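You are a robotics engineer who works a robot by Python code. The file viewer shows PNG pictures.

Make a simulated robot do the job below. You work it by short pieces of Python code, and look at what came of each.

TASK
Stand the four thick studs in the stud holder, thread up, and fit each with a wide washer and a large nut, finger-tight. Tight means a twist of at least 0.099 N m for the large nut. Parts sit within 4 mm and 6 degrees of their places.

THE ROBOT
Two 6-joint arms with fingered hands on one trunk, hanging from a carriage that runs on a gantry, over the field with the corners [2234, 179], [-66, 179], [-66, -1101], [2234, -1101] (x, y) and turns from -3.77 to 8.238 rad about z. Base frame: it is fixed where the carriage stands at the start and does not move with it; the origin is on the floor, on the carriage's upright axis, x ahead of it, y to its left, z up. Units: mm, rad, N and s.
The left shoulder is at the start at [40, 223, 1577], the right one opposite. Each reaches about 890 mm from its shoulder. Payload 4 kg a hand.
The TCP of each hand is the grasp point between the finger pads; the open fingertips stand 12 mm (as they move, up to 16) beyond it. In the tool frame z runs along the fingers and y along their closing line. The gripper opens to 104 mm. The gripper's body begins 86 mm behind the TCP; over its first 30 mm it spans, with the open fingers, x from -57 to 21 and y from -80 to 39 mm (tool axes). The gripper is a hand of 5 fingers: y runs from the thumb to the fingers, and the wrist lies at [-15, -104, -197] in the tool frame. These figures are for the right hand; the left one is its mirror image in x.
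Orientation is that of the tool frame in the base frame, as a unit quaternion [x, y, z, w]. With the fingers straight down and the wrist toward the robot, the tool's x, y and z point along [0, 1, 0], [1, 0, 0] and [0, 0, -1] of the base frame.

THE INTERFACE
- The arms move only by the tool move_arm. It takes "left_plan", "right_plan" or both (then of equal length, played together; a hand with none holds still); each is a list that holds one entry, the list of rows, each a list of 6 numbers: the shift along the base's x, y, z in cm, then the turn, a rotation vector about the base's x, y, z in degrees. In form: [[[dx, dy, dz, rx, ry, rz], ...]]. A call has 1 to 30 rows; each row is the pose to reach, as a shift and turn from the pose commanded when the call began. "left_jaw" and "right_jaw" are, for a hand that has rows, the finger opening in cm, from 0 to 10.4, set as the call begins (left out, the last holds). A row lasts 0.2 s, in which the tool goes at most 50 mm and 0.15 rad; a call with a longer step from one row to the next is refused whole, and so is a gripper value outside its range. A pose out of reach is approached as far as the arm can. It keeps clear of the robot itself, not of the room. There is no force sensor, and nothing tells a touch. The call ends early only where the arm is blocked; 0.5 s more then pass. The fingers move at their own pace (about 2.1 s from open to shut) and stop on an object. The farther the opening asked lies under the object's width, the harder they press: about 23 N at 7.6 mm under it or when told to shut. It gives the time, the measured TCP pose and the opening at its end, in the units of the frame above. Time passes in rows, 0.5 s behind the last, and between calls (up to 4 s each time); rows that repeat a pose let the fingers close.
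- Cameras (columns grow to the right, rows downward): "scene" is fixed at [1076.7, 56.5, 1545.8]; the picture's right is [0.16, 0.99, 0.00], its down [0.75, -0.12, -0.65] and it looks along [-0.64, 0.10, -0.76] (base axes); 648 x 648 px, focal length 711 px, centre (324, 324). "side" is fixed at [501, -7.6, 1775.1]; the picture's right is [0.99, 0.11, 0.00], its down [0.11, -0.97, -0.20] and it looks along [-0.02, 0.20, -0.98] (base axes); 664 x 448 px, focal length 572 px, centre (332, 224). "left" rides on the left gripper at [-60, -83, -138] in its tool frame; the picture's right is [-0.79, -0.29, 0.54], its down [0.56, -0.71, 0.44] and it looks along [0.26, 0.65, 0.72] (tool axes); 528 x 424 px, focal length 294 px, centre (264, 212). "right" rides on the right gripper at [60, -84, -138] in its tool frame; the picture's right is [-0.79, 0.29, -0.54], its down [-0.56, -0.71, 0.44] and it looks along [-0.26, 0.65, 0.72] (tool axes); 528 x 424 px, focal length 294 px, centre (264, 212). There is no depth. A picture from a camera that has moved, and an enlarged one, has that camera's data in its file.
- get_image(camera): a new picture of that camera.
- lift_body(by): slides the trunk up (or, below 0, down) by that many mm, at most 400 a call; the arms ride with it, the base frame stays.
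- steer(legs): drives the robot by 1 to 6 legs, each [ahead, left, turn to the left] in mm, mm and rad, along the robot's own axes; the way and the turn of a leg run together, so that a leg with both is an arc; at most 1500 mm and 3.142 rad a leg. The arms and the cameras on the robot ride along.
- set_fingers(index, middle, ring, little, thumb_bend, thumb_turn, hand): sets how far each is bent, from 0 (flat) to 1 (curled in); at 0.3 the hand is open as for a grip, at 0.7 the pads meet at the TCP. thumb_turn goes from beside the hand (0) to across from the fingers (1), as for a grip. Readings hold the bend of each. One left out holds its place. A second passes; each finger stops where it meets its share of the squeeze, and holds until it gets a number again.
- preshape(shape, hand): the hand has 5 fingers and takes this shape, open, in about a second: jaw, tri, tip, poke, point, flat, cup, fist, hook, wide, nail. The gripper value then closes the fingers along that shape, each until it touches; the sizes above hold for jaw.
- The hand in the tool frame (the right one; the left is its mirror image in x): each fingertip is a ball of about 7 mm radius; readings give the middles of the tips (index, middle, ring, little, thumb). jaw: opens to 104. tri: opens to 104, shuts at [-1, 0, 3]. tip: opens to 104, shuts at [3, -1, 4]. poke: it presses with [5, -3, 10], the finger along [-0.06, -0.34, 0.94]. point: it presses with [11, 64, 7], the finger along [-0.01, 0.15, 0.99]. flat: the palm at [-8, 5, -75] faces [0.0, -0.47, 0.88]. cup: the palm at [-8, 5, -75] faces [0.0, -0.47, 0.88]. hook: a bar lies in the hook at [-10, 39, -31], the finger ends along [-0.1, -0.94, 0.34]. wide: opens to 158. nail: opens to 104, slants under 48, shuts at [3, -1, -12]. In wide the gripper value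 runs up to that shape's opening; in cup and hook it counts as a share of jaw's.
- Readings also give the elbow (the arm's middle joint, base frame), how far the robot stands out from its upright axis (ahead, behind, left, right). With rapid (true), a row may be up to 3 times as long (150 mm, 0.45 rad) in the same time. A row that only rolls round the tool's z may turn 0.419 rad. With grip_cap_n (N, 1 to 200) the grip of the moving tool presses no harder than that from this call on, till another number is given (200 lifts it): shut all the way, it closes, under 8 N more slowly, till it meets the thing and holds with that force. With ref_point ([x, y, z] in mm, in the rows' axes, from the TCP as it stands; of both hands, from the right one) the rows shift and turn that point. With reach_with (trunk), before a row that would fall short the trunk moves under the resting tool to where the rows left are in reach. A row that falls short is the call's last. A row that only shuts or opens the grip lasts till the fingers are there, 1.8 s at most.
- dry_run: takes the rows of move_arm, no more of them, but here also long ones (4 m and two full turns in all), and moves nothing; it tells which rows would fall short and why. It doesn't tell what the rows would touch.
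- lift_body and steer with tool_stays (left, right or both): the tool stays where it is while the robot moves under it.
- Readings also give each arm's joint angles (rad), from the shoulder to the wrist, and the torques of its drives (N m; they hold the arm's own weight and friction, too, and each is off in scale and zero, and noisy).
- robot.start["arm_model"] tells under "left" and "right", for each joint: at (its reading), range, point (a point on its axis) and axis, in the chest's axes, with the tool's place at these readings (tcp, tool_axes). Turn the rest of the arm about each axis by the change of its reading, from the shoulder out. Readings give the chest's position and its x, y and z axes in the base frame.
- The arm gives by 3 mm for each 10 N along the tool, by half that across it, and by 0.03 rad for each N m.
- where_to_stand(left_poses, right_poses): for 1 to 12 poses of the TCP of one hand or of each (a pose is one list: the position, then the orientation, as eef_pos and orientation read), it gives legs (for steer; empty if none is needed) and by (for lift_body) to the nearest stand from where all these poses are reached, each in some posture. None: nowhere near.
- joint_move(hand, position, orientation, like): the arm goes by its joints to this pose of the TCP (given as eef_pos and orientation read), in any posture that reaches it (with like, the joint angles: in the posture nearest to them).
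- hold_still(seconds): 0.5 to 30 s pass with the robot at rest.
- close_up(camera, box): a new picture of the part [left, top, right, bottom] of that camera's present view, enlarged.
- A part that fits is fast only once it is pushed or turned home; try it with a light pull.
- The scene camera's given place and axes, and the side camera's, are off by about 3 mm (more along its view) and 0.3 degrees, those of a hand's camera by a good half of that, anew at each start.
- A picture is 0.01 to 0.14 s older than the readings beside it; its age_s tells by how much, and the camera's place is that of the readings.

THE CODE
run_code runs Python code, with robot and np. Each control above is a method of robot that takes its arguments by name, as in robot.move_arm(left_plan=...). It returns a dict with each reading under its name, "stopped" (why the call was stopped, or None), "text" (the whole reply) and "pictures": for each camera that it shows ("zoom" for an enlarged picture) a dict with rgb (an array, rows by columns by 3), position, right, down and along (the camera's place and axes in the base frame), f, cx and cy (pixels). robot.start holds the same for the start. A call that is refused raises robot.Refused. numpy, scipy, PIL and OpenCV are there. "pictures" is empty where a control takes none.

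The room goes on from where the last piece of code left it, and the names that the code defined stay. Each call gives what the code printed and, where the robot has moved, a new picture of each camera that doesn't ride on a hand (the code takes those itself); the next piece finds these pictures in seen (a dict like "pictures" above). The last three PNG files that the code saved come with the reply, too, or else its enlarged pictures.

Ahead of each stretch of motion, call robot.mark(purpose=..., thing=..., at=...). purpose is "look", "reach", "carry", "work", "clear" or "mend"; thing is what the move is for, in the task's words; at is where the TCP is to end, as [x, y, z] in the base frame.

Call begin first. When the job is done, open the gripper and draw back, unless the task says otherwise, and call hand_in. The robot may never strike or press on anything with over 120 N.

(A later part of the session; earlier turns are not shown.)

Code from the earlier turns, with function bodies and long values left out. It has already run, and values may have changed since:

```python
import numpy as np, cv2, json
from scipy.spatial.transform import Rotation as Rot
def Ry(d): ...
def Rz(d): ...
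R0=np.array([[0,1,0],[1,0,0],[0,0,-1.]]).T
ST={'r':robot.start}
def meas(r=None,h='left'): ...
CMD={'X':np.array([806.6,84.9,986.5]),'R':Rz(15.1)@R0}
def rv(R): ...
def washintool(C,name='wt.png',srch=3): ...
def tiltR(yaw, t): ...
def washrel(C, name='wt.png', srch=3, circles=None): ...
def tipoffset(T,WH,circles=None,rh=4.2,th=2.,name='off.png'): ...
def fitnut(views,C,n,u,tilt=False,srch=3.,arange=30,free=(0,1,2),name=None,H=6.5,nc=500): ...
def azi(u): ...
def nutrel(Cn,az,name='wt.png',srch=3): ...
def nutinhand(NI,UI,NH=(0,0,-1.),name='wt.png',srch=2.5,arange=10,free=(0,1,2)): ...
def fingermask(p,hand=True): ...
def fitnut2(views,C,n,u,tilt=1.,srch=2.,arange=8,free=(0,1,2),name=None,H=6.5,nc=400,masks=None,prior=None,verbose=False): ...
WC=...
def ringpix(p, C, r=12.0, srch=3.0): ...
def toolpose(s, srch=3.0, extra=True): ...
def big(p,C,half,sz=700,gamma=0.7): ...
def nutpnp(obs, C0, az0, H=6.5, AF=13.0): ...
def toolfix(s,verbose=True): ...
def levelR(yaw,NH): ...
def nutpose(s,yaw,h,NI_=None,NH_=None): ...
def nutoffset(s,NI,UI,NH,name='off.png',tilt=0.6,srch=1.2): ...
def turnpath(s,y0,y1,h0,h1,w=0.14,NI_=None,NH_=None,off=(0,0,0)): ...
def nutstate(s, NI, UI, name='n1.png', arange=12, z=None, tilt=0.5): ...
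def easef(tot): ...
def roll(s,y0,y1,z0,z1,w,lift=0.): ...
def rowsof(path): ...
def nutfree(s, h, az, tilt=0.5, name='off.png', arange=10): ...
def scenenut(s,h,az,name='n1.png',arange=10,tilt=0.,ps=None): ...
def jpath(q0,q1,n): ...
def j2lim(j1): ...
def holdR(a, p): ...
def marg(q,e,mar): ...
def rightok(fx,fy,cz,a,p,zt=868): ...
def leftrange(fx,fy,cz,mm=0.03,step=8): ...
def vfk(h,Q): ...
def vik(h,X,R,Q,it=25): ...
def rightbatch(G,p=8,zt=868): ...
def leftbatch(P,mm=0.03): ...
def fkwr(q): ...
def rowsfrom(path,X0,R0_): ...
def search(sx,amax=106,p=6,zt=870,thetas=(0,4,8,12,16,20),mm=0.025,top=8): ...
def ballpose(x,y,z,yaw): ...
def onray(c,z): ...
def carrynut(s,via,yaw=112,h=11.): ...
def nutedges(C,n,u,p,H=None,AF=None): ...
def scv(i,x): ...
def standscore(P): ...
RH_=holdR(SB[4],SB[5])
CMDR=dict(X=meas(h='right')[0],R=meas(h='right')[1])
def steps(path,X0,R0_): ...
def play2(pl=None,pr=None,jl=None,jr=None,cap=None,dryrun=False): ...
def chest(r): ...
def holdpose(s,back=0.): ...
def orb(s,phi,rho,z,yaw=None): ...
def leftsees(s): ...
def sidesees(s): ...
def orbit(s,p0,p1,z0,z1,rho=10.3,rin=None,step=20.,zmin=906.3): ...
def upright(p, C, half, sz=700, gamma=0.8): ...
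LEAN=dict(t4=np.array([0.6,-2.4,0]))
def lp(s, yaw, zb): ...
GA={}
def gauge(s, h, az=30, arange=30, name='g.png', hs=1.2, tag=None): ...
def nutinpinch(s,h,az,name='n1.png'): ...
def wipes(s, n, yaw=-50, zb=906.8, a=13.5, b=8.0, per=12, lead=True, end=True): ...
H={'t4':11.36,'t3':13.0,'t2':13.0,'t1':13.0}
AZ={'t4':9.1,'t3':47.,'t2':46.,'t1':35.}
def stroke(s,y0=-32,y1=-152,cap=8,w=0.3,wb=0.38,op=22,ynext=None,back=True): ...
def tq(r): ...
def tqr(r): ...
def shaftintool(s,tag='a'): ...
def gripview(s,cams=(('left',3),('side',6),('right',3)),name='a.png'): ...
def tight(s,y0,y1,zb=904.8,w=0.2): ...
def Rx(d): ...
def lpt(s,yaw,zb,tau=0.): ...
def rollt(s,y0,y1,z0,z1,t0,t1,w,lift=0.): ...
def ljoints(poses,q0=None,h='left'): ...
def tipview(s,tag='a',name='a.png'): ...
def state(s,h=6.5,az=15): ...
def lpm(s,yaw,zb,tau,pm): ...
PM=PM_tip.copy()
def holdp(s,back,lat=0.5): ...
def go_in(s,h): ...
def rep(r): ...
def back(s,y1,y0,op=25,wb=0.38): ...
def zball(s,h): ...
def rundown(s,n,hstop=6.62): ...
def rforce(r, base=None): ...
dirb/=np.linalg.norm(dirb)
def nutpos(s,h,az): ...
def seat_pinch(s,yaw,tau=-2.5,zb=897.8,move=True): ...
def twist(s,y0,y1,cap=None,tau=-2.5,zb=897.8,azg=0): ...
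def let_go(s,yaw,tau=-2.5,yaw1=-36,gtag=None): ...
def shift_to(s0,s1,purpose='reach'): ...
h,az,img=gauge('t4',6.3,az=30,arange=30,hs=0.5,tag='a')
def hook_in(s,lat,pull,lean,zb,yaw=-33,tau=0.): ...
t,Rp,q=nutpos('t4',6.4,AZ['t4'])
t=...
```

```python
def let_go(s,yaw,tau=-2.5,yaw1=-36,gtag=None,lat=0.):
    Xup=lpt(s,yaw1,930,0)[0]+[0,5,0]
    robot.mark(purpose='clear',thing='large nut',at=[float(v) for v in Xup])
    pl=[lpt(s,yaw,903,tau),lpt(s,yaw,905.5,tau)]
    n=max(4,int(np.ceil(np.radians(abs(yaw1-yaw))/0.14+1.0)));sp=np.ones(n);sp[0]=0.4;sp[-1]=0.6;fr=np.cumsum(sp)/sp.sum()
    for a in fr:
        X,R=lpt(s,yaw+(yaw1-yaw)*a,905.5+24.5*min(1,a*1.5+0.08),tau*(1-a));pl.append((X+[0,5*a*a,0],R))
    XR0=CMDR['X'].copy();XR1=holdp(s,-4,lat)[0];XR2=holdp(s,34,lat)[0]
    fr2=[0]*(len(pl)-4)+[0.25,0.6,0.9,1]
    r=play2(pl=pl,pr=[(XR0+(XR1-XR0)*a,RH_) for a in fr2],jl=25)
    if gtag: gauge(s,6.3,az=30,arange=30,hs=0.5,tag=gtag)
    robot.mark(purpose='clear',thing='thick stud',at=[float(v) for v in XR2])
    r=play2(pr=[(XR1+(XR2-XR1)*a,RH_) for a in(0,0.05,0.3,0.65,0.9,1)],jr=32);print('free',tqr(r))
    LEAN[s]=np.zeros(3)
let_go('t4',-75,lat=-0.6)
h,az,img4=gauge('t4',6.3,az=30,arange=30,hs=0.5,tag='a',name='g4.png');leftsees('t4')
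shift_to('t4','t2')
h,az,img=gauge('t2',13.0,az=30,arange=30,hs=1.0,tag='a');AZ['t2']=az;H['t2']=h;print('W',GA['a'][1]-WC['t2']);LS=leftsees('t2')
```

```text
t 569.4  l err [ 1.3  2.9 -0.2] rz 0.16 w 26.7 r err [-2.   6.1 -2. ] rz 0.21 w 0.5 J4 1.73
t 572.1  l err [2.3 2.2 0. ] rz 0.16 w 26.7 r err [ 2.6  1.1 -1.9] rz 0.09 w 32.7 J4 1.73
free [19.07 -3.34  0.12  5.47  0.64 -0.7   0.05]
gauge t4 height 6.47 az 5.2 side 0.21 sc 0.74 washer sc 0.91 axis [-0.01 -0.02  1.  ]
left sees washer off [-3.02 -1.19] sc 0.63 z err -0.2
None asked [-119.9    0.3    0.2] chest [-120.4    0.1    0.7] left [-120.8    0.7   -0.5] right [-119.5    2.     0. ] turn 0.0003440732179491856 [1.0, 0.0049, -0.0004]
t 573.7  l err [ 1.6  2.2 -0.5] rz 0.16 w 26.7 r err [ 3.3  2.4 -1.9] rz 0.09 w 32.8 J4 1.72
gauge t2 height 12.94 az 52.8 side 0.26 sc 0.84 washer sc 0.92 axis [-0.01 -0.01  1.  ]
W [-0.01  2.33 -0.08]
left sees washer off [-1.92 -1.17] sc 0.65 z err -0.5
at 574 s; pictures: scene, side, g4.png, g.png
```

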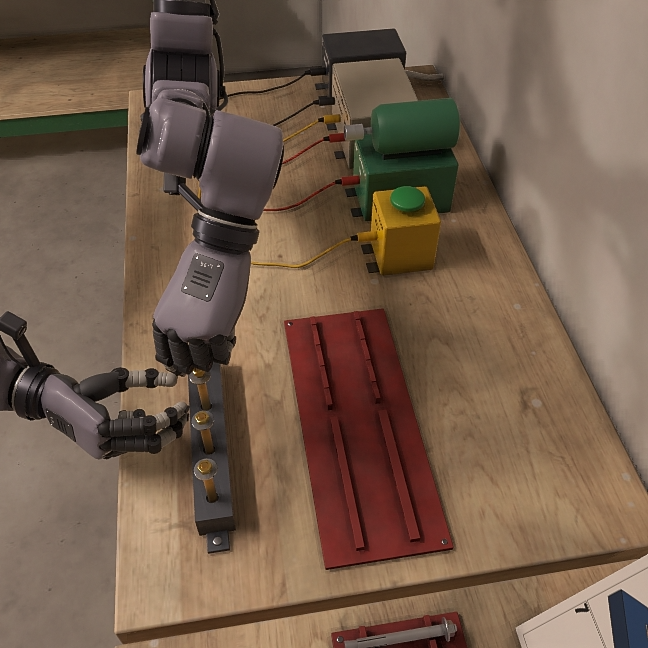

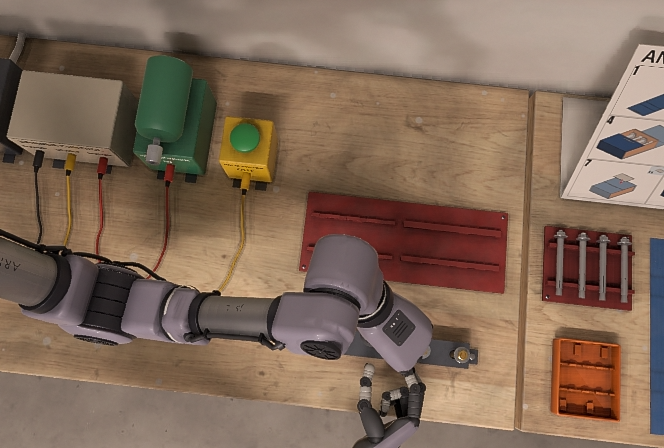

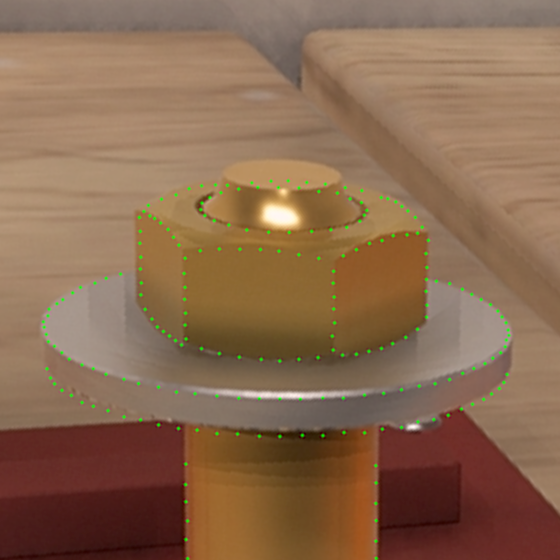

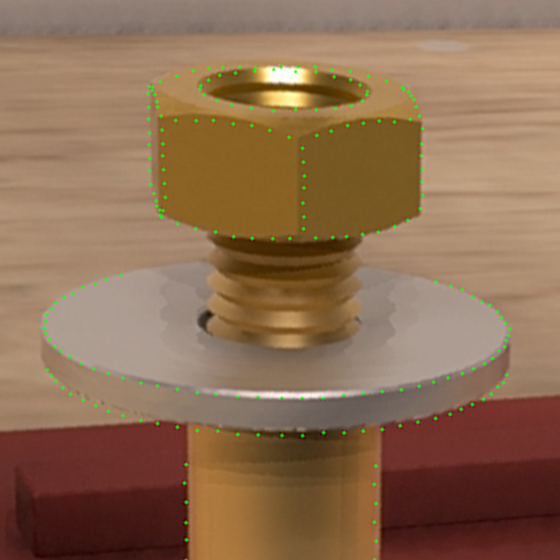

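```python
hook_in('t2',-1.3,5.0,(-2.2,-4.8),zball('t2',H['t2']),yaw=-32)
t,Rp,q=nutpos('t2',H['t2'],AZ['t2']);print(t,q);h,az,img=gauge('t2',13.0,az=30,arange=30,hs=0.8,tag='a')
```

```text
t 574.9  l err [ 1.8  2.2 -0.2] rz 0.16 w 26.7 r err [3.6 1.9 0.5] rz 0.09 w 32.8 J4 1.72
t 578.6  l err [ 1.2  2.1 -1.1] rz -0.10 w 26.7 r err [-0.9  8.1  0.4] rz 0.15 w 0.0 J4 1.68
right torques [18.91  3.75  0.85  6.29  0.6   0.6   0.03] [[6.0, 2.8, 3.2], [-10.2, 1.6, 3.2], [-0.2, -6.2, 1.5]]
[-2.19  0.54 -0.92] 0.5217360515534807
gauge t2 height 12.90 az 54.8 side 0.34 sc 0.90 washer sc 0.98 axis [ 0.01 -0.04  1.  ]
at 579 s; pictures: scene, side, n0.png, g.png
```

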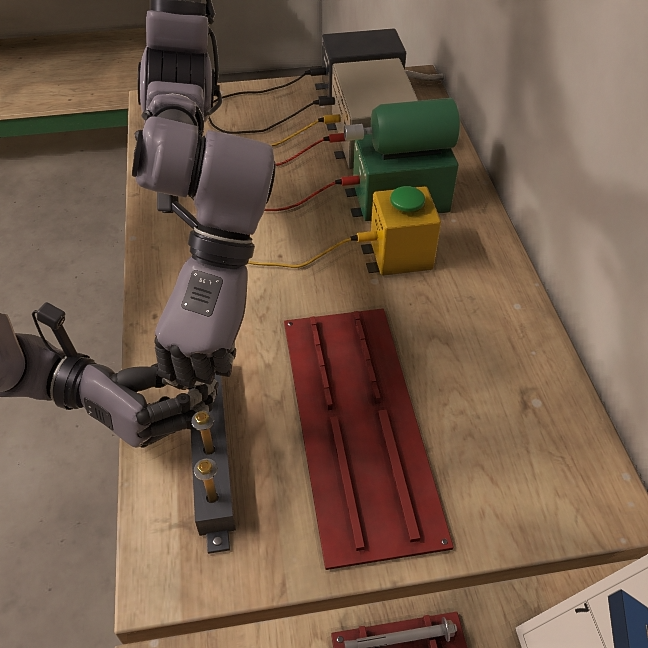

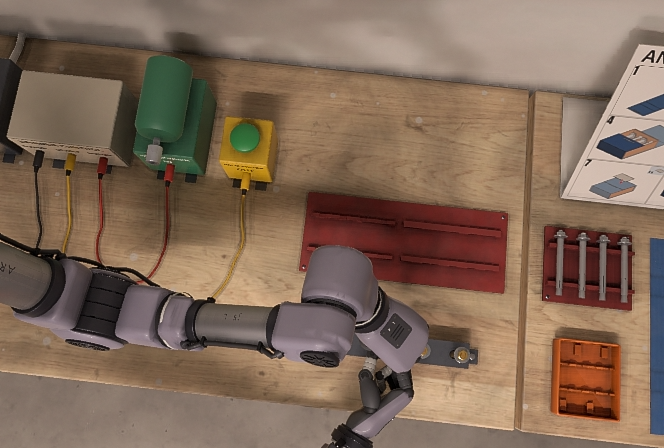

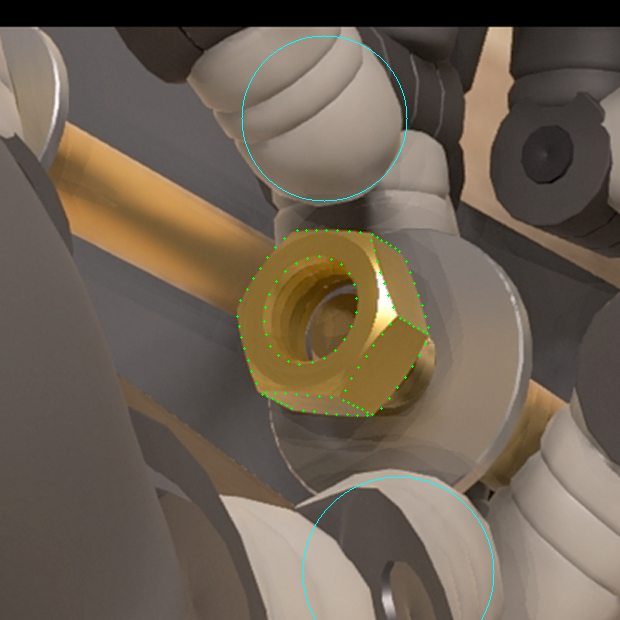

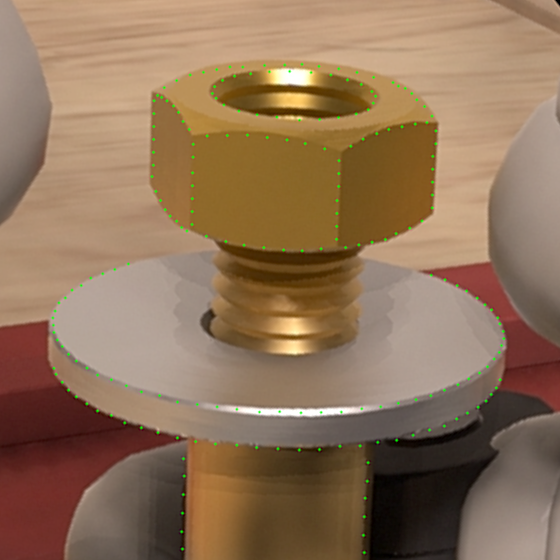

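```python
LEAN['t2']=np.array([-0.8,-4.7,0.]);H['t2']=12.95
robot.mark(purpose='work',thing='large nut',at=[float(v) for v in lp('t2',-32,905)[0]])
rundown('t2',8);print(H)
```

```text
t: 581.8
left_eef_pos: [582.9, -7.9, 909.9]
left_orientation: [0.946, -0.325, 0.0, 0.0]
left_gripper_width: 11.0
left_shape: tip
left_bend: [0.68, 1.0, 1.0, 1.0, 0.66, 1.0]
left_fingertips: [[-5.8, 10.7, 2.6], [10.3, -1.9, -57.9], [26.6, -5.4, -65.6], [42.7, -7.4, -70.1], [0.4, -12.8, 3.6]]
left_joint angles: [0.841, -0.091, 0.0, 0.836, 0.52, -2.011, -2.012]
left_joint torques: [21.13, -2.95, 0.75, 6.35, 0.24, -0.19, 0.07]
left_elbow: [342.1, 28.1, 1137.4]
left hand out of reach, approached as far as the arm can: row 8 (row 8: joint 5 at its end (1 is at the shoulder); short by 3.0 mm and 0.227 rad)
right_eef_pos: [577.5, 2.9, 873.8]
right_orientation: [0.467, 0.588, 0.415, -0.514]
right_gripper_width: 0.0
right_shape: tri
right_bend: [0.71, 0.71, 1.0, 1.0, 0.69, 1.0]
right_fingertips: [[6.0, 2.8, 3.2], [-10.2, 1.6, 3.2], [-27.0, -5.5, -66.2], [-43.3, -8.4, -70.1], [0.6, -4.0, 1.7]]
right_joint angles: [0.771, -0.243, 0.0, 0.204, 1.709, -0.922, -0.733]
right_joint torques: [18.13, 3.29, 0.45, 7.04, 0.56, 0.7, -0.02]
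right_elbow: [323.6, -299.1, 1123.1]
left joints allow a turn about the tool's z of: [0.349, -1.571]
trunk travel left (down, up): [-516.0, 284.0]
robot x, y, heading: [30.1, -164.0, 0.005]
stands out: [682.0, 94.0, 286.0, 289.0]
chest position: [28.4, -160.2, 1343.6]
chest axes: [[1.0, 0.005, -0.0006], [-0.005, 1.0, 0.0017], [0.0006, -0.0017, 1.0]]
Traceback (most recent call last):
  File "code297", line 4, in <module>
    rundown('t2',8);print(H)
    ~~~~~~~^^^^^^^^
  File "code281", line 5, in rundown
    wd=stroke(s,-32,-149,back=False)
  File "code248", line 6, in stroke
    r=play2(pl=[(CMD['X'].copy(),CMD['R'].copy())]+roll(s,y0,y1,za,zb,w),jl=0,cap=cap);wd=r['left_gripper_width'];H[s]=max(6.5,h-dh)
  File "code218", line 15, in play2
    print(r['text']);raise RuntimeError(str(r['stopped'])+str(short))
                     ^^^^^^^^^^^^^^^^^^^^^^^^^^^^^^^^^^^^^^^^^^^^^^^^
RuntimeError: None['left hand out of reach, approached as far as the arm can: row 8 (row 8: joint 5 at its end (1 is at the shoulder); short by 3.0 mm and 0.227 rad)']
at 582 s; pictures: scene, side
```

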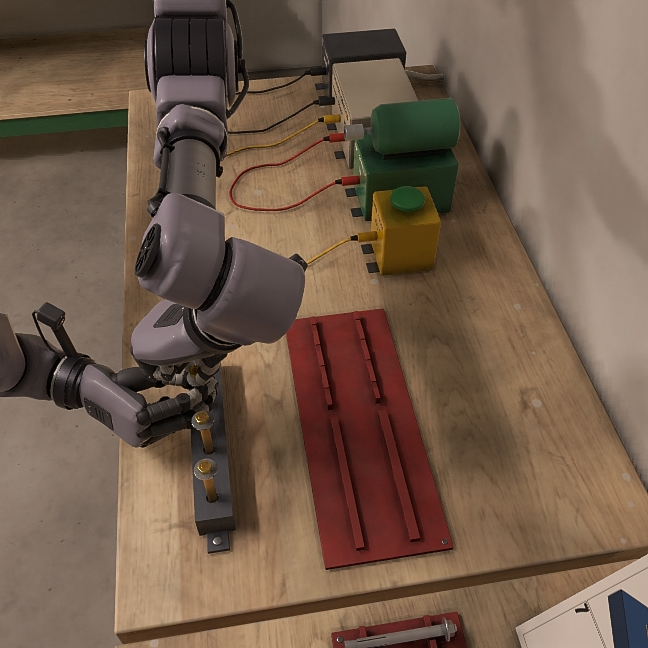

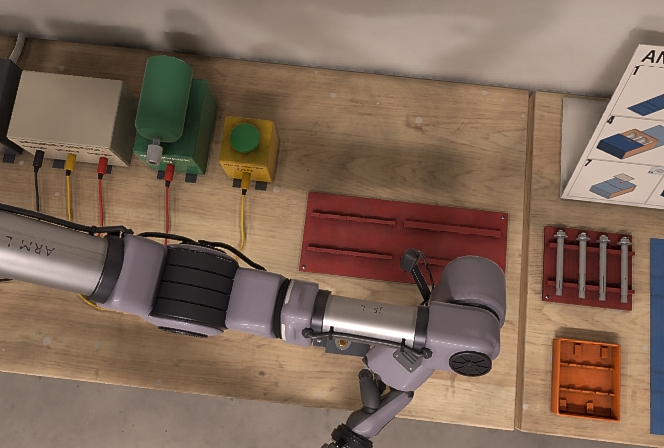

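```python
yawnow=np.degrees(np.arctan2(CMD['R'][1,1],CMD['R'][0,1]));print('yaw',yawnow,'cmd-lp',CMD['X']-lp('t2',yawnow,906.8)[0],'tilt',np.degrees(rv(CMD['R']@lp('t2',yawnow,906.8)[1].T)))
ys=[-149,-143,-137,-131,-125,-118,-100,-70,-40,-32]
np.set_printoptions(precision=3,suppress=True,linewidth=160)
keep=LEAN['t2'].copy();LEAN['t2']=keep+[1.5,1.7,0]
for tau in(0,-1,-2,-3):
  for z in(907,905):
    J=ljoints([lpt('t2',y,z,tau) for y in ys]);print('tau',tau,'z',z,'J6',J[:7,5],'J4',J[:2,3],'J2m',J[-1,7])
for dx in(3,6):
    J=ljoints([(lpt('t2',y,z,0)[0]+[dx,0,0],lpt('t2',y,z,0)[1]) for y in ys for z in[907]]);print('dx',dx,'J6',J[:7,5],'J4',J[:2,3],'J2m',J[-1,7])
    J=ljoints([(lpt('t2',y,z,0)[0]+[dx,0,0],lpt('t2',y,z,0)[1]) for y in ys for z in[905]]);print('dx',dx,'J6',J[:7,5],'J4',J[:2,3],'J2m',J[-1,7])
LEAN['t2']=keep;np.set_printoptions(precision=2)
print(ljoints([(CMD['X'],CMD['R'])]))
```

```text
yaw -127.92050216683111 cmd-lp [ 2.94  2.86 -0.2 ] tilt [ 0.  0. -0.]
tau 0 z 907 J6 [-2.014 -2.029 -2.032 -2.026 -2.012 -1.987 -1.891] J4 [0.527 0.631] J2m 0.03417065390677956
tau 0 z 905 J6 [-2.003 -2.02  -2.024 -2.019 -2.006 -1.982 -1.886] J4 [0.51  0.619] J2m 0.03462197652915611
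tau -1 z 907 J6 [-1.986 -2.015 -2.025 -2.022 -2.011 -1.987 -1.889] J4 [0.443 0.578] J2m 0.037023544146025184
tau -1 z 905 J6 [-1.971 -2.005 -2.017 -2.015 -2.004 -1.981 -1.884] J4 [0.417 0.563] J2m 0.0374720571406833
tau -2 z 907 J6 [-1.906 -1.757 -1.665 -1.582 -1.501 -1.408 -1.172] J4 [0.257 0.022] J2m 0.4128597580877052
tau -2 z 905 J6 [-1.893 -1.763 -1.668 -1.584 -1.502 -1.409 -1.172] J4 [0.238 0.041] J2m 0.4132851540783577
tau -3 z 907 J6 [-1.995 -1.963 -2.004 -2.013 -2.006 -1.984 -1.885] J4 [0.416 0.419] J2m 0.04306889507635747
tau -3 z 905 J6 [-1.903 -1.833 -1.709 -1.616 -1.529 -1.432 -1.188] J4 [0.229 0.155] J2m 0.42694930594143365
dx 3 J6 [-1.98  -2.005 -2.014 -2.011 -2.    -1.977 -1.884] J4 [0.455 0.581] J2m 0.03726934084050085
dx 3 J6 [-1.965 -1.995 -2.006 -2.004 -1.994 -1.971 -1.879] J4 [0.432 0.566] J2m 0.037710334430173964
dx 6 J6 [-1.921 -1.977 -1.994 -1.996 -1.987 -1.967 -1.877] J4 [0.336 0.522] J2m 0.04034861974326484
dx 6 J6 [-1.876 -1.728 -1.639 -1.558 -1.48  -1.389 -1.157] J4 [0.252 0.02 ] J2m 0.37757004506682107
[[ 0.84 -0.09  0.    0.84  0.52 -2.01 -2.01  0.28 -0.01]]
at 582 s; pictures: none, as the robot has not moved
```

```python
def lpw(s,yaw,zb,tilt):
    R=Rot.from_rotvec(np.radians([tilt[0],tilt[1],0])).as_matrix()@Rz(yaw)@R0;return np.array([WC[s][0],WC[s][1],zb])+LEAN.get(s,0)-R@PM,R
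keep=LEAN['t2'].copy();LEAN['t2']=keep+[1.5,1.7,0]
np.set_printoptions(precision=3,suppress=True,linewidth=170)
ys=[-110,-118,-125,-131,-137,-143,-149,-153]
for tilt in[(0,0),(0,1.5),(0,-1.5),(0,3),(0,-3),(2,0),(-2,0),(4,0),(-4,0)]:
    J=ljoints([lpw('t2',y,907,tilt) for y in ys]);print(tilt,'J6',J[:,5],'J4',J[-3:,3],'m',J[-1,8])
LEAN['t2']=keep;np.set_printoptions(precision=2)
```

```text
(0, 0) J6 [-1.95  -1.987 -2.012 -2.026 -2.032 -2.029 -2.014 -1.996] J4 [0.631 0.527 0.446] m 0.01137510615764925
(0, 1.5) J6 [-1.953 -1.987 -2.007 -2.016 -2.014 -1.997 -1.936 -1.95 ] J4 [0.52  0.324 0.313] m -1.0
(0, -1.5) J6 [-1.945 -1.986 -2.014 -2.032 -2.043 -2.047 -2.044 -2.038] J4 [0.716 0.633 0.577] m -0.03130988611686503
(0, 3) J6 [-1.954 -1.984 -1.999 -2.    -1.983 -1.893 -1.829 -1.748] J4 [ 0.264  0.07  -0.112] m -1.0
(0, -3) J6 [-1.94  -1.984 -2.015 -2.035 -2.05  -2.059 -2.062 -2.061] J4 [0.786 0.715 0.669] m -0.05409742577054821
(2, 0) J6 [-1.953 -1.989 -2.012 -2.024 -2.029 -2.024 -2.007 -1.986] J4 [0.625 0.516 0.429] m 0.021585671402638562
(-2, 0) J6 [-1.946 -1.985 -2.012 -2.027 -2.034 -2.032 -2.02  -2.004] J4 [0.635 0.534 0.458] m 0.003543650056051728
(4, 0) J6 [-1.954 -1.989 -2.01  -2.021 -2.024 -2.018 -1.998 -1.972] J4 [0.615 0.501 0.406] m 0.03465839920531022
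(-4, 0) J6 [-1.941 -1.983 -2.01  -2.027 -2.035 -2.035 -2.024 -2.009] J4 [0.636 0.538 0.466] m -0.002129710153854436
at 582 s; pictures: none, as the robot has not moved
```

```python
r=ST['r'];c0=np.array(r['chest position']);A0=np.array(r['chest axes']).T
g=np.array([(dx,dy,dz,dh) for dx in(-16,-12,-8,-4,0,4) for dy in(-12,-6,0,6,12) for dz in(-20,-10,0,8,16) for dh in(-1,0,1)],float)
def batch(h,poses,q0):
    Q=np.tile(q0,(len(g),1));out=[];As=np.array([Rz(d)@A0 for d in g[:,3]]);cs=c0+g[:,:3]
    for X,R in poses:
        Xl=np.einsum('nji,nj->ni',As,X-cs);Rl=np.einsum('nji,jk->nik',As,R);Q,m=vik(h,Xl,Rl,Q,25);x,_,_,_=vfk(h,Q);out.append(np.c_[Q,np.linalg.norm(x-Xl,axis=1)])
    return np.array(out)
keep=LEAN['t2'].copy();LEAN['t2']=keep+[1.5,1.7,0]
ysl=[-125,-131,-137,-143,-149]
La=batch('left',[lp('t2',y,907.3) for y in ysl],np.array(r['left_joint angles']));Lb=batch('left',[lp('t2',y,904.5) for y in ysl],np.array(r['left_joint angles']))
Lc=batch('left',[lp('t2',y,905) for y in(-100,-60,-32)]+[(lpt('t2',-33,898,-2.5)[0]+[0,-4,0],lpt('t2',-33,898,-2.5)[1])],np.array(r['left_joint angles']))
LEAN['t2']=keep
Rr=batch('right',[(holdp('t2',b,0)[0]+[1,0,0],RH_) for b in(-5,1,16,34)],np.array(r['right_joint angles']))
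j6=2.007+La[:,:,5].min(0);j4=Lb[-1,:,3];le=Lb[:,:,7].max(0);j2=(Lc[2:,:,1]-j2lim(Lc[2:,:,0])).min(0);rj4=Rr[:,:,3].min(0);re=Rr[:,:,7].max(0);rj2=(Rr[:,:,1]-j2lim(Rr[:,:,0])).min(0)
i0=np.where((g==0).all(1))[0][0]
def show(i): print(g[i],'J6m %.3f LJ4 %.2f le %.1f J2m %.3f | RJ4 %s re %.1f RJ2m %.3f'%(j6[i],j4[i],le[i],j2[i],np.round(Rr[:,i,3],2),re[i],rj2[i]))
show(i0)
sc=np.minimum.reduce([j6/0.015,(j4-0.25)/0.12,j2/0.02,(rj4-0.04)/0.15,rj2/0.02,(1-le)/0.5,(1-re)/0.5])
for i in np.argsort(-sc)[:14]: show(i)
```

```text
[0. 0. 0. 0.] J6m -0.026 LJ4 0.51 le 0.0 J2m 0.035 | RJ4 [0.17 0.14 0.08 0.03] re 0.0 RJ2m 0.125
[0. 6. 8. 0.] J6m 0.011 LJ4 0.41 le 0.0 J2m 0.020 | RJ4 [0.38 0.47 0.57 0.64] re 0.2 RJ2m 0.080
[ 0. -6.  8.  1.] J6m 0.024 LJ4 0.27 le 0.7 J2m 0.034 | RJ4 [0.38 0.46 0.58 0.65] re 0.3 RJ2m 0.073
[-4.  6.  0.  0.] J6m 0.003 LJ4 0.37 le 0.0 J2m 0.022 | RJ4 [0.21 0.18 0.12 0.06] re 0.0 RJ2m 0.128
[ 0. 12.  8.  0.] J6m 0.016 LJ4 0.39 le 0.0 J2m 0.003 | RJ4 [0.27 0.23 0.15 0.1 ] re 0.0 RJ2m 0.123
[ 4. -6.  8.  1.] J6m 0.001 LJ4 0.42 le 0.0 J2m 0.030 | RJ4 [0.23 0.19 0.11 0.05] re 0.0 RJ2m 0.117
[-4. 12.  0.  0.] J6m 0.009 LJ4 0.35 le 0.0 J2m 0.005 | RJ4 [0.17 0.14 0.09 0.04] re 0.0 RJ2m 0.146
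[0. 0. 8. 1.] J6m 0.029 LJ4 0.29 le 1.0 J2m 0.018 | RJ4 [0.28 0.23 0.15 0.09] re 0.0 RJ2m 0.117
[ 4.  6. 16.  1.] J6m 0.042 LJ4 0.27 le 0.6 J2m -0.001 | RJ4 [0.38 0.46 0.57 0.64] re 0.3 RJ2m 0.091
[4. 0. 8. 1.] J6m 0.006 LJ4 0.41 le 0.0 J2m 0.014 | RJ4 [0.18 0.14 0.08 0.03] re 0.0 RJ2m 0.135
[-4.  0.  0.  0.] J6m -0.002 LJ4 0.39 le 0.0 J2m 0.039 | RJ4 [0.28 0.23 0.15 0.09] re 0.0 RJ2m 0.106
[4. 6. 8. 1.] J6m 0.011 LJ4 0.40 le 0.0 J2m -0.003 | RJ4 [0.14 0.11 0.06 0.01] re 0.0 RJ2m 0.152
[  4. -12.   8.   1.] J6m -0.003 LJ4 0.43 le 0.0 J2m 0.047 | RJ4 [0.31 0.24 0.15 0.08] re 0.0 RJ2m 0.091
[-8. 12.  0. -1.] J6m 0.009 LJ4 0.36 le 0.0 J2m 0.029 | RJ4 [0.33 0.38 0.51 0.59] re 1.1 RJ2m 0.097
[0. 0. 0. 1.] J6m -0.002 LJ4 0.39 le 0.0 J2m 0.016 | RJ4 [ 0.1   0.08  0.03 -0.01] re 0.0 RJ2m 0.150
at 582 s; pictures: none, as the robot has not moved
```

```python
r0=ST['r'];robot.mark(purpose='mend',thing='large nut',at=[float(v) for v in CMD['X']])
r=robot.steer(legs=[[-5.,3.,0.]],tool_stays='both');print(r['stopped'],r['text'].split('\n')[0],r0['chest position'],r['chest position'],r['robot x, y, heading']);rep(r)
print(r['left_joint angles'],r['right_joint angles'],tq(r),tqr(r));state('t2')
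play2(pl=[(x+CMD['X']-lp('t2',yawnow,906.8)[0],R) for x,R in roll('t2',yawnow,-147,906.8,906.8,0.2)],dryrun=True)
```

```text
None t: 582.7 [28.4, -160.2, 1343.6] [24.0, -158.7, 1343.3] [21.7, -160.7, 0.001]
t 582.7  l err [ 0.4 -0.4  0. ] rz -0.15 w 10.9 r err [-0.6  8.4  0.5] rz 0.15 w 0.0 J4 0.78
[0.871, -0.096, 0.0, 0.777, 0.511, -1.984, -2.023] [0.7, -0.246, 0.0, 0.363, 1.621, -0.916, -0.621] [20.92 -3.17  0.58  6.55  0.47  0.05  0.02] [18.65  2.88  0.49  7.8   0.67  1.03 -0.02]
torques [20.92 -3.17  0.58  6.55  0.47  0.05  0.02] [18.65  2.88  0.49  7.8   0.67  1.03 -0.02] tips [[-5.8, 10.7, 2.6], [0.4, -12.8, 3.6]] [[6.0, 2.8, 3.2], [-10.1, 0.9, 2.9], [-0.6, -6.2, 1.2]]
DRY every row is in reach
at 583 s; pictures: scene, side, a.png
```

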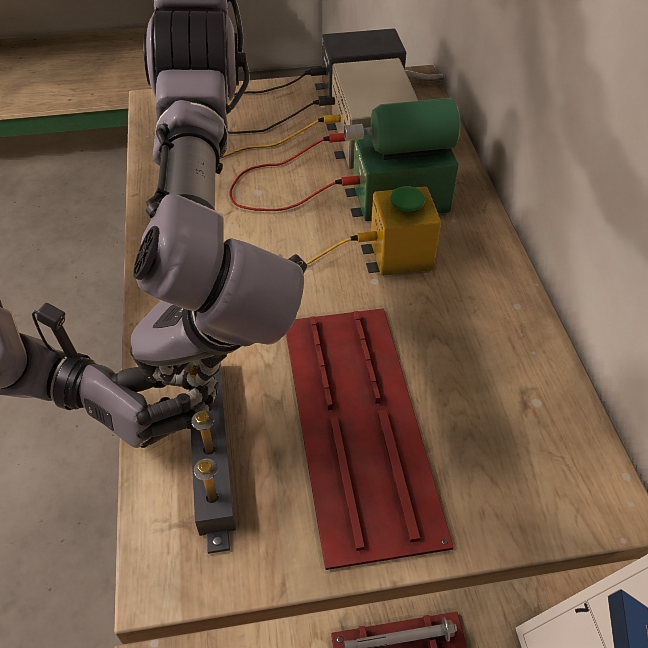

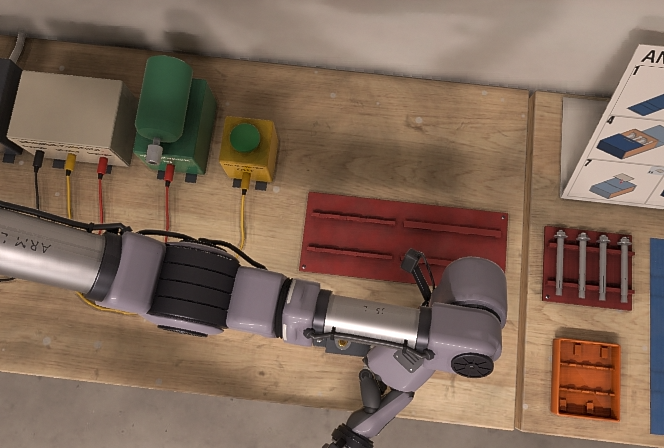

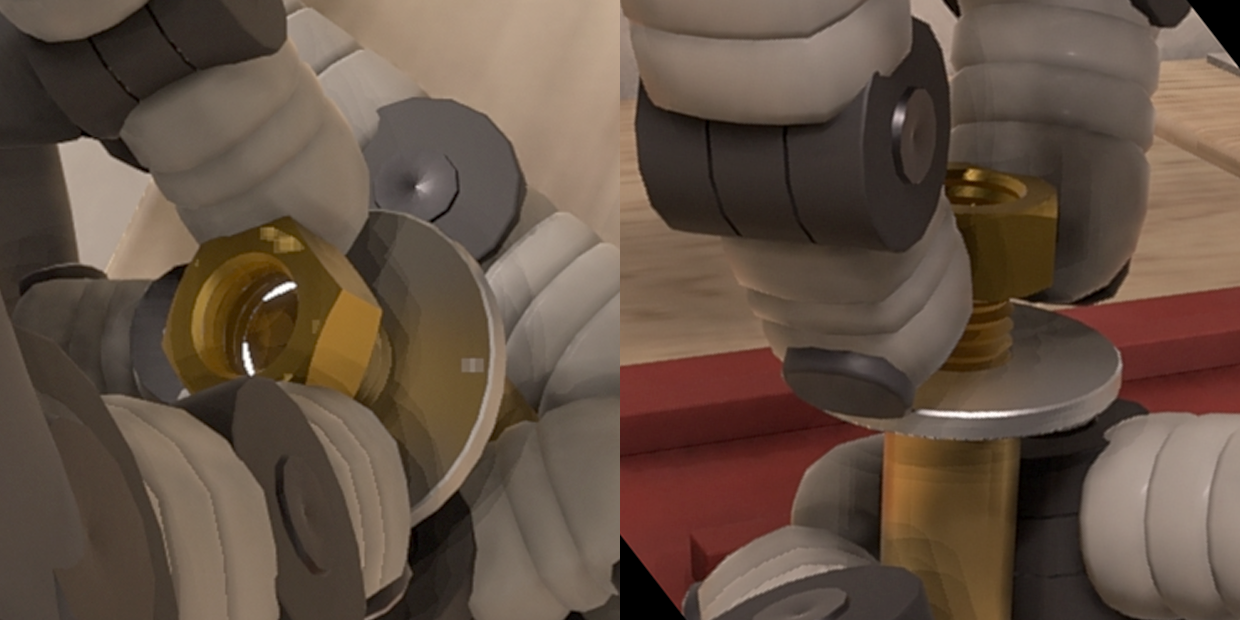

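```python
Y1=-147
def rundown(s,n,hstop=6.62):
    for i in range(n):
        wd=stroke(s,-32,Y1,back=False);j6=ST['r']['left_joint angles'][5]
        back(s,Y1,-32)
        hp=H[s];h,az,img=gauge(s,hp,az=30,arange=30,hs=0.9);H[s]=(h+hp)/2;AZ[s]=az
        t,Rp,q=nutpos(s,H[s],az);d=Rp@np.r_[t[:2]-[-3.4,-1.3],0];d[2]=0
        if q>0.38 and np.linalg.norm(d)<5: LEAN[s]=LEAN[s]+0.4*d
        print('   nut in tool',t[:2],'sc %.2f'%q,'LEAN',LEAN[s][:2],'J6',j6)
        if wd<3 or abs(h-hp)>0.7 or H[s]<hstop: print('stop');break
LEAN['t2']=np.array([1.4,-2.6,0.])
robot.mark(purpose='work',thing='large nut',at=[float(v) for v in lp('t2',-32,905)[0]])
r=play2(pl=roll('t2',yawnow,Y1,906.8,906.7,0.2));print(r['left_joint angles'])
H['t2']=12.6;back('t2',Y1,-32)
h,az,img=gauge('t2',12.6,az=30,arange=30,hs=0.9);H['t2']=h
t,Rp,q=nutpos('t2',h,az);d=Rp@np.r_[t[:2]-[-3.4,-1.3],0];d[2]=0;print(t,q,d)
if np.linalg.norm(d)<3.5:
    LEAN['t2']=LEAN['t2']+0.6*d;rundown('t2',3)
```

```text
t 583.7  l err [ 0.2 -0.8 -0.2] rz 0.28 w 10.9 r err [-0.9  9.8 -1.1] rz 0.21 w 0.0 J4 0.41
[1.044, -0.141, 0.0, 0.407, 0.358, -1.946, -2.377]
t 587.3  l err [ 1.9 -0.8 -0.9] rz -0.26 w 26.9 r err [-0.6  9.8 -0.9] rz 0.26 w 0.0 J4 1.64
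gauge t2 height 12.50 az 19.3 side -0.14 sc 0.90 washer sc 0.95 axis [ 0.02 -0.05  1.  ]
[-4.14 -4.06 -0.58] 0.4595596442727741 [-2.73  0.85  0.  ]
t 590.6  l err [-0.9 -2.4  0.3] rz 0.03 w 10.8 r err [-0.3  9.7  2.6] rz 0.21 w 0.0 J4 0.46
t 593.5  l err [-0.1  1.1  0.5] rz -0.10 w 27.5 r err [-1.8 10.8  1.2] rz 0.32 w 0.0 J4 1.66
gauge t2 height 12.07 az 23.9 side 0.07 sc 0.89 washer sc 0.96 axis [ 0.   -0.04  1.  ]
   nut in tool [-4.97 -1.02] sc 0.45 LEAN [-0.47 -2.68] J6 -1.972
t 596.8  l err [ 0.2 -1.7 -0.3] rz -0.13 w 7.8 r err [-1.8 10.9  1.1] rz 0.32 w 0.0 J4 0.47
t 599.7  l err [-0.  -1.2 -1.1] rz -0.00 w 24.1 r err [-1.7 11.1  1.3] rz 0.32 w 0.0 J4 1.65
gauge t2 height 11.56 az 22.8 side -0.05 sc 0.94 washer sc 0.96 axis [ 0.01 -0.04  1.  ]
   nut in tool [-3.2  -1.67] sc 0.46 LEAN [-0.56 -2.54] J6 -1.974
t 602.5  l err [ 0.4 -1.5  0.8] rz -0.23 w 8.9 r err [-1.6 11.2  1.2] rz 0.32 w 0.0 J4 0.47
t 605.4  l err [ 1.2  0.4 -0.4] rz -0.10 w 26.5 r err [-1.7 11.3  1.2] rz 0.32 w 0.0 J4 1.65
gauge t2 height 11.38 az 23.9 side 0.16 sc 0.89 washer sc 0.95 axis [ 0.01 -0.03  1.  ]
   nut in tool [-4.49 -0.94] sc 0.48 LEAN [-0.67 -2.98] J6 -1.974
at 605 s; pictures: scene, side, g.png, n0.png
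```

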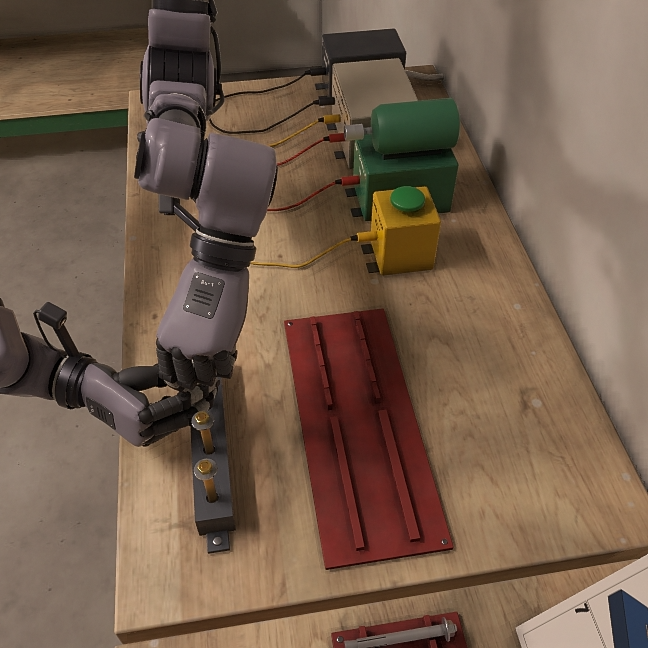

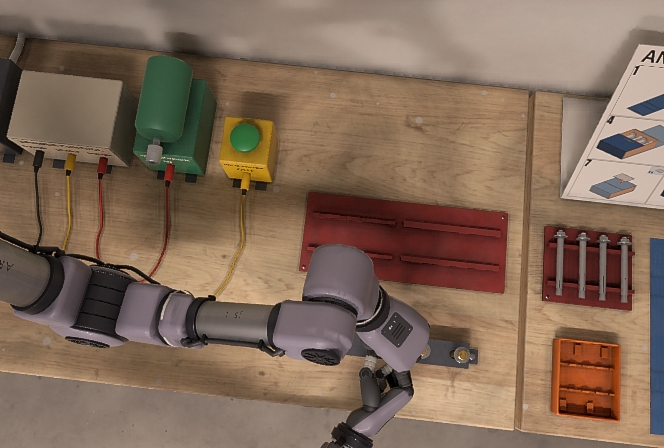

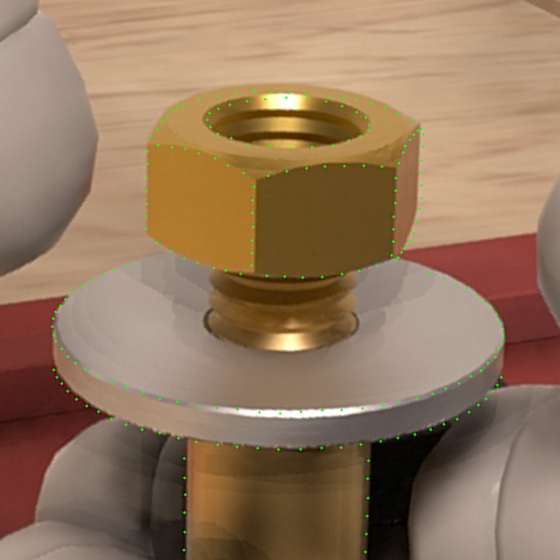

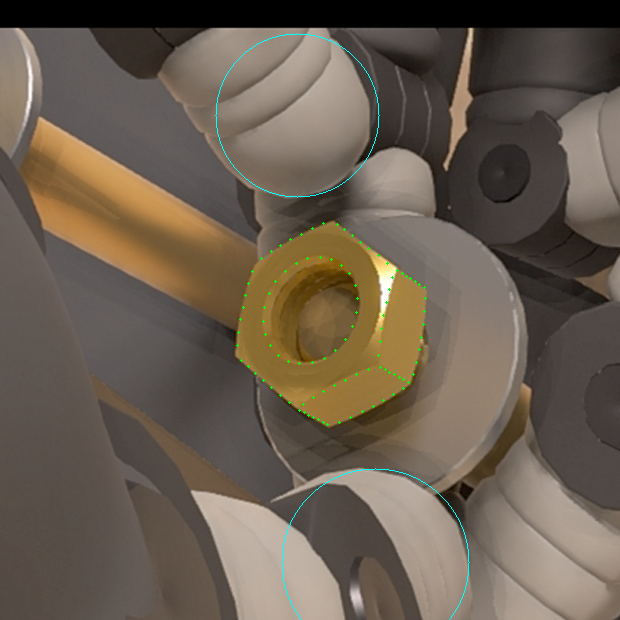

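```python
rundown('t2',7,hstop=6.7);print(H)
```

```text
t 608.0  l err [ 0.6 -0.7 -0.7] rz -0.07 w 4.7 r err [-0.7 11.4  1.7] rz 0.32 w 0.0 J4 0.42
t 611.4  l err [1.6 1.8 0.8] rz 0.05 w 25.6 r err [-1.1 11.3  1.7] rz 0.32 w 0.0 J4 1.66
gauge t2 height 10.93 az 23.1 side 0.40 sc 0.97 washer sc 0.95 axis [-0.01 -0.04  1.  ]
   nut in tool [-3.96 -0.95] sc 0.45 LEAN [-0.67 -3.24] J6 -1.955
t 614.3  l err [1.1 0.3 0. ] rz -0.23 w 7.4 r err [-1.  11.4  1.6] rz 0.32 w 0.0 J4 0.44
t 617.2  l err [ 1.3 -0.5  0.5] rz 0.15 w 26.1 r err [-1.  11.6  1.8] rz 0.32 w 0.0 J4 1.65
gauge t2 height 10.79 az 21.2 side -0.32 sc 1.00 washer sc 0.94 axis [ 0.01 -0.04  1.  ]
   nut in tool [-3.43 -1.84] sc 0.49 LEAN [-0.86 -3.14] J6 -1.96
t 619.9  l err [ 1.   1.  -0.5] rz 0.03 w 10.1 r err [-0.9 11.6  1.7] rz 0.37 w 0.0 J4 0.44
t 622.9  l err [ 1.3 -0.1 -1.3] rz 0.05 w 26.8 r err [-0.9 11.6  1.9] rz 0.37 w 0.0 J4 1.65
gauge t2 height 10.18 az 24.3 side -0.02 sc 0.98 washer sc 0.92 axis [ 0.01 -0.04  1.  ]
   nut in tool [-3.79 -2.53] sc 0.49 LEAN [-1.36 -3.01] J6 -1.962
t 625.9  l err [ 0.4 -1.1 -0.5] rz 0.03 w 7.7 r err [-0.9 11.8  1.9] rz 0.37 w 0.0 J4 0.47
t 629.2  l err [ 0.4  0.5 -0.8] rz -0.10 w 26.7 r err [-0.9 11.8  1.9] rz 0.37 w 0.0 J4 1.66
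gauge t2 height 9.73 az 24.3 side 0.28 sc 0.98 washer sc 0.94 axis [-0.   -0.05  1.  ]
   nut in tool [-3.56 -0.69] sc 0.50 LEAN [-1.18 -3.19] J6 -1.977
t 632.1  l err [ 1.3  0.2 -0.4] rz 0.03 w 8.4 r err [-1.  11.9  1.9] rz 0.37 w 0.0 J4 0.45
t 635.1  l err [ 0.7  1.3 -2.6] rz -0.10 w 25.7 r err [-1.  11.9  2. ] rz 0.37 w 0.0 J4 1.65
gauge t2 height 9.36 az 23.8 side 0.02 sc 0.97 washer sc 0.94 axis [-0.   -0.05  1.  ]
   nut in tool [-3.69 -1.14] sc 0.49 LEAN [-1.19 -3.33] J6 -1.965
t 638.0  l err [2.1 0.4 0.2] rz -0.23 w 11.1 r err [-1.1 11.   2.7] rz 0.32 w 0.0 J4 0.42
t 641.0  l err [ 0.3  1.8 -1. ] rz -0.10 w 27.1 r err [-1.1 11.   2.8] rz 0.37 w 0.0 J4 1.65
gauge t2 height 8.80 az 24.0 side 0.01 sc 0.97 washer sc 0.94 axis [-0.01 -0.05  1.  ]
   nut in tool [-3.56 -0.92] sc 0.50 LEAN [-1.09 -3.46] J6 -1.958
t 643.8  l err [0.3 0.3 0.8] rz 0.13 w 4.8 r err [-0.8 11.2  2.8] rz 0.32 w 0.0 J4 0.46
t 647.1  l err [ 0.2 -2.8  0.8] rz -0.00 w 25.8 r err [-1.1 11.1  2.8] rz 0.32 w 0.0 J4 1.65
gauge t2 height 8.49 az 20.0 side 0.48 sc 0.97 washer sc 0.93 axis [-0.01 -0.04  1.  ]
   nut in tool [-2.59 -2.3 ] sc 0.50 LEAN [-1.26 -2.98] J6 -1.974
{'t4': 6.8, 't3': np.float64(6.397225466645744), 't2': np.float64(8.486268778573006), 't1': 13.0}
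at 647 s; pictures: scene, side, g.png, n0.png
```

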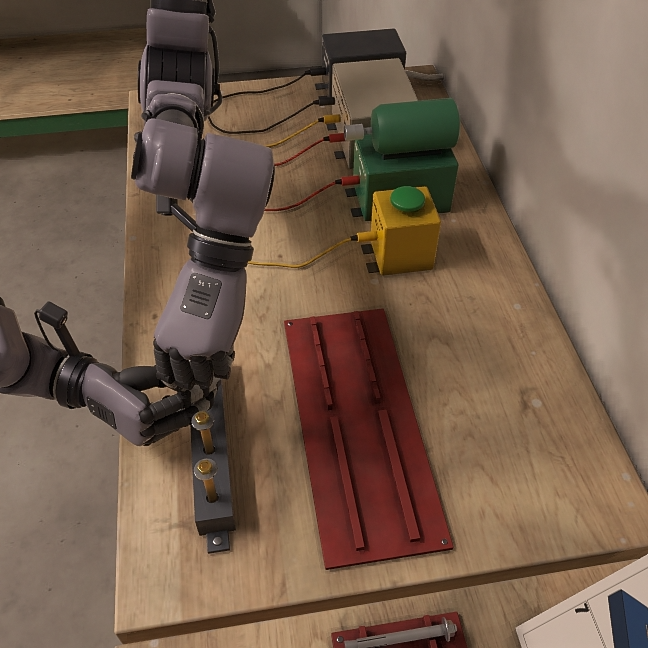

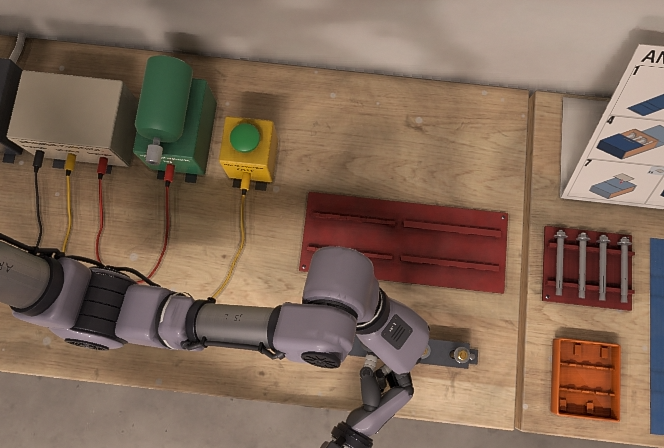

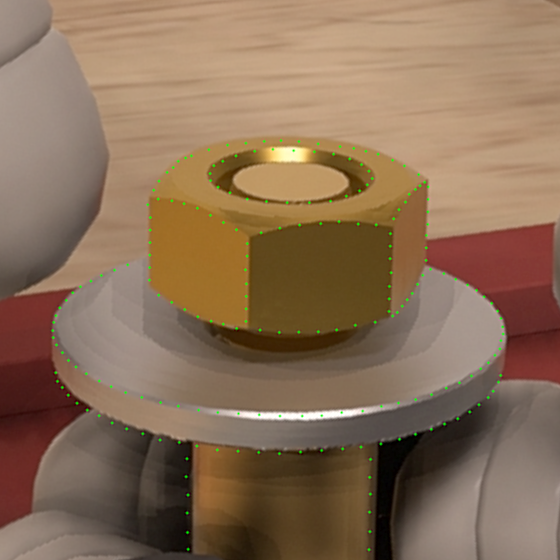

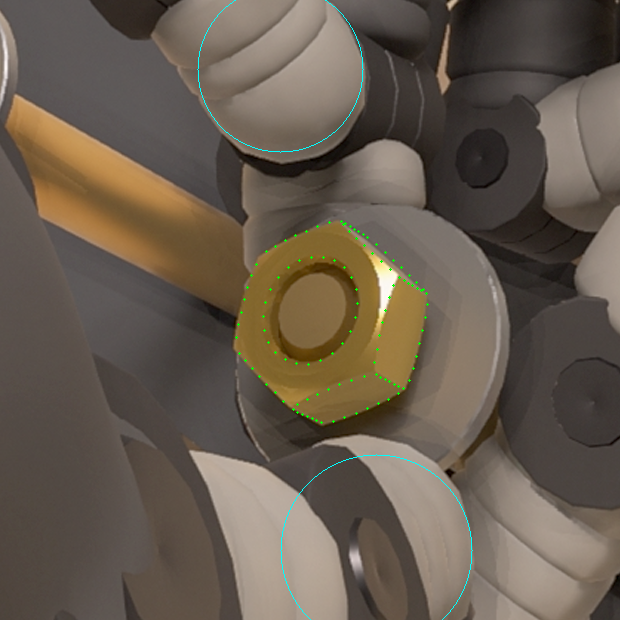

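```python
rundown('t2',5,hstop=6.6);print(H,ST['r']['right_fingertips'],tqr(ST['r']));gripview('t2',cams=(('left',3),('right',3)))
```

```text
t 650.0  l err [-0.6 -0.8 -0.9] rz -0.23 w 8.3 r err [-1.1 11.2  2.7] rz 0.32 w 0.0 J4 0.49
t 653.3  l err [ 0.6  0.6 -1.8] rz -0.10 w 27.0 r err [-1.1 11.2  2.8] rz 0.32 w 0.0 J4 1.65
gauge t2 height 8.20 az 21.2 side -0.24 sc 0.95 washer sc 0.93 axis [ 0.01 -0.04  1.  ]
   nut in tool [-3.53 -1.71] sc 0.52 LEAN [-1.43 -2.94] J6 -1.984
t 655.9  l err [ 0.3 -0.7 -1.3] rz 0.03 w 12.3 r err [-1.  11.4  2.6] rz 0.32 w 0.0 J4 0.48
t 658.8  l err [ 0.4 -0.3 -0.5] rz 0.25 w 25.4 r err [-1.2 11.4  2.8] rz 0.32 w 0.0 J4 1.66
gauge t2 height 7.56 az 27.4 side -0.30 sc 0.92 washer sc 0.93 axis [ 0.02 -0.03  1.  ]
   nut in tool [-3.24 -0.63] sc 0.50 LEAN [-1.17 -3.02] J6 -1.983
t 661.5  l err [0.3 0.  0.8] rz -0.39 w 8.6 r err [-1.1 11.4  2.7] rz 0.32 w 0.0 J4 0.47
t 664.4  l err [ 0.2  0.5 -1.7] rz 0.15 w 27.3 r err [-1.2 11.4  2.8] rz 0.32 w 0.0 J4 1.65
gauge t2 height 7.08 az 24.7 side -0.07 sc 0.87 washer sc 0.93 axis [ 0.   -0.04  1.  ]
   nut in tool [-3.09 -2.11] sc 0.49 LEAN [-1.38 -2.75] J6 -1.976
t 667.2  l err [0.4 0.1 0.4] rz -0.23 w 11.5 r err [-1.  11.5  2.8] rz 0.32 w 0.0 J4 0.47
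t 670.1  l err [ 2.4 -1.1  0.5] rz 0.15 w 24.3 r err [-1.1 11.5  2.8] rz 0.32 w 0.0 J4 1.66
gauge t2 height 6.53 az 24.8 side -0.24 sc 0.83 washer sc 0.93 axis [ 0.02 -0.03  1.  ]
   nut in tool [-2.96 -1.73] sc 0.47 LEAN [-1.43 -2.51] J6 -1.972
t 672.7  l err [ 0.7 -0.8  0.5] rz -0.23 w 8.2 r err [-1.6 13.3  1.8] rz 0.32 w 0.0 J4 0.48
t 675.8  l err [0.6 0.6 0.4] rz -0.00 w 25.3 r err [-1.8 13.2  1.9] rz 0.32 w 0.0 J4 1.66
gauge t2 height 6.38 az 29.3 side 0.30 sc 0.87 washer sc 0.94 axis [-0.   -0.04  1.  ]
   nut in tool [-3.54 -0.64] sc 0.49 LEAN [-1.24 -2.69] J6 -1.984
stop
{'t4': 6.8, 't3': np.float64(6.397225466645744), 't2': np.float64(6.440634861161418), 't1': 13.0} [[5.4, 1.8, 4.4], [-9.9, -2.8, 1.9], [-26.9, -4.6, -65.8], [-43.4, -6.8, -70.4], [-0.2, -5.0, 2.2]] [18.17  1.42  0.66  7.15  0.87 -0.04  0.05]
at 676 s; pictures: scene, side, g.png, n0.png, a.png
```

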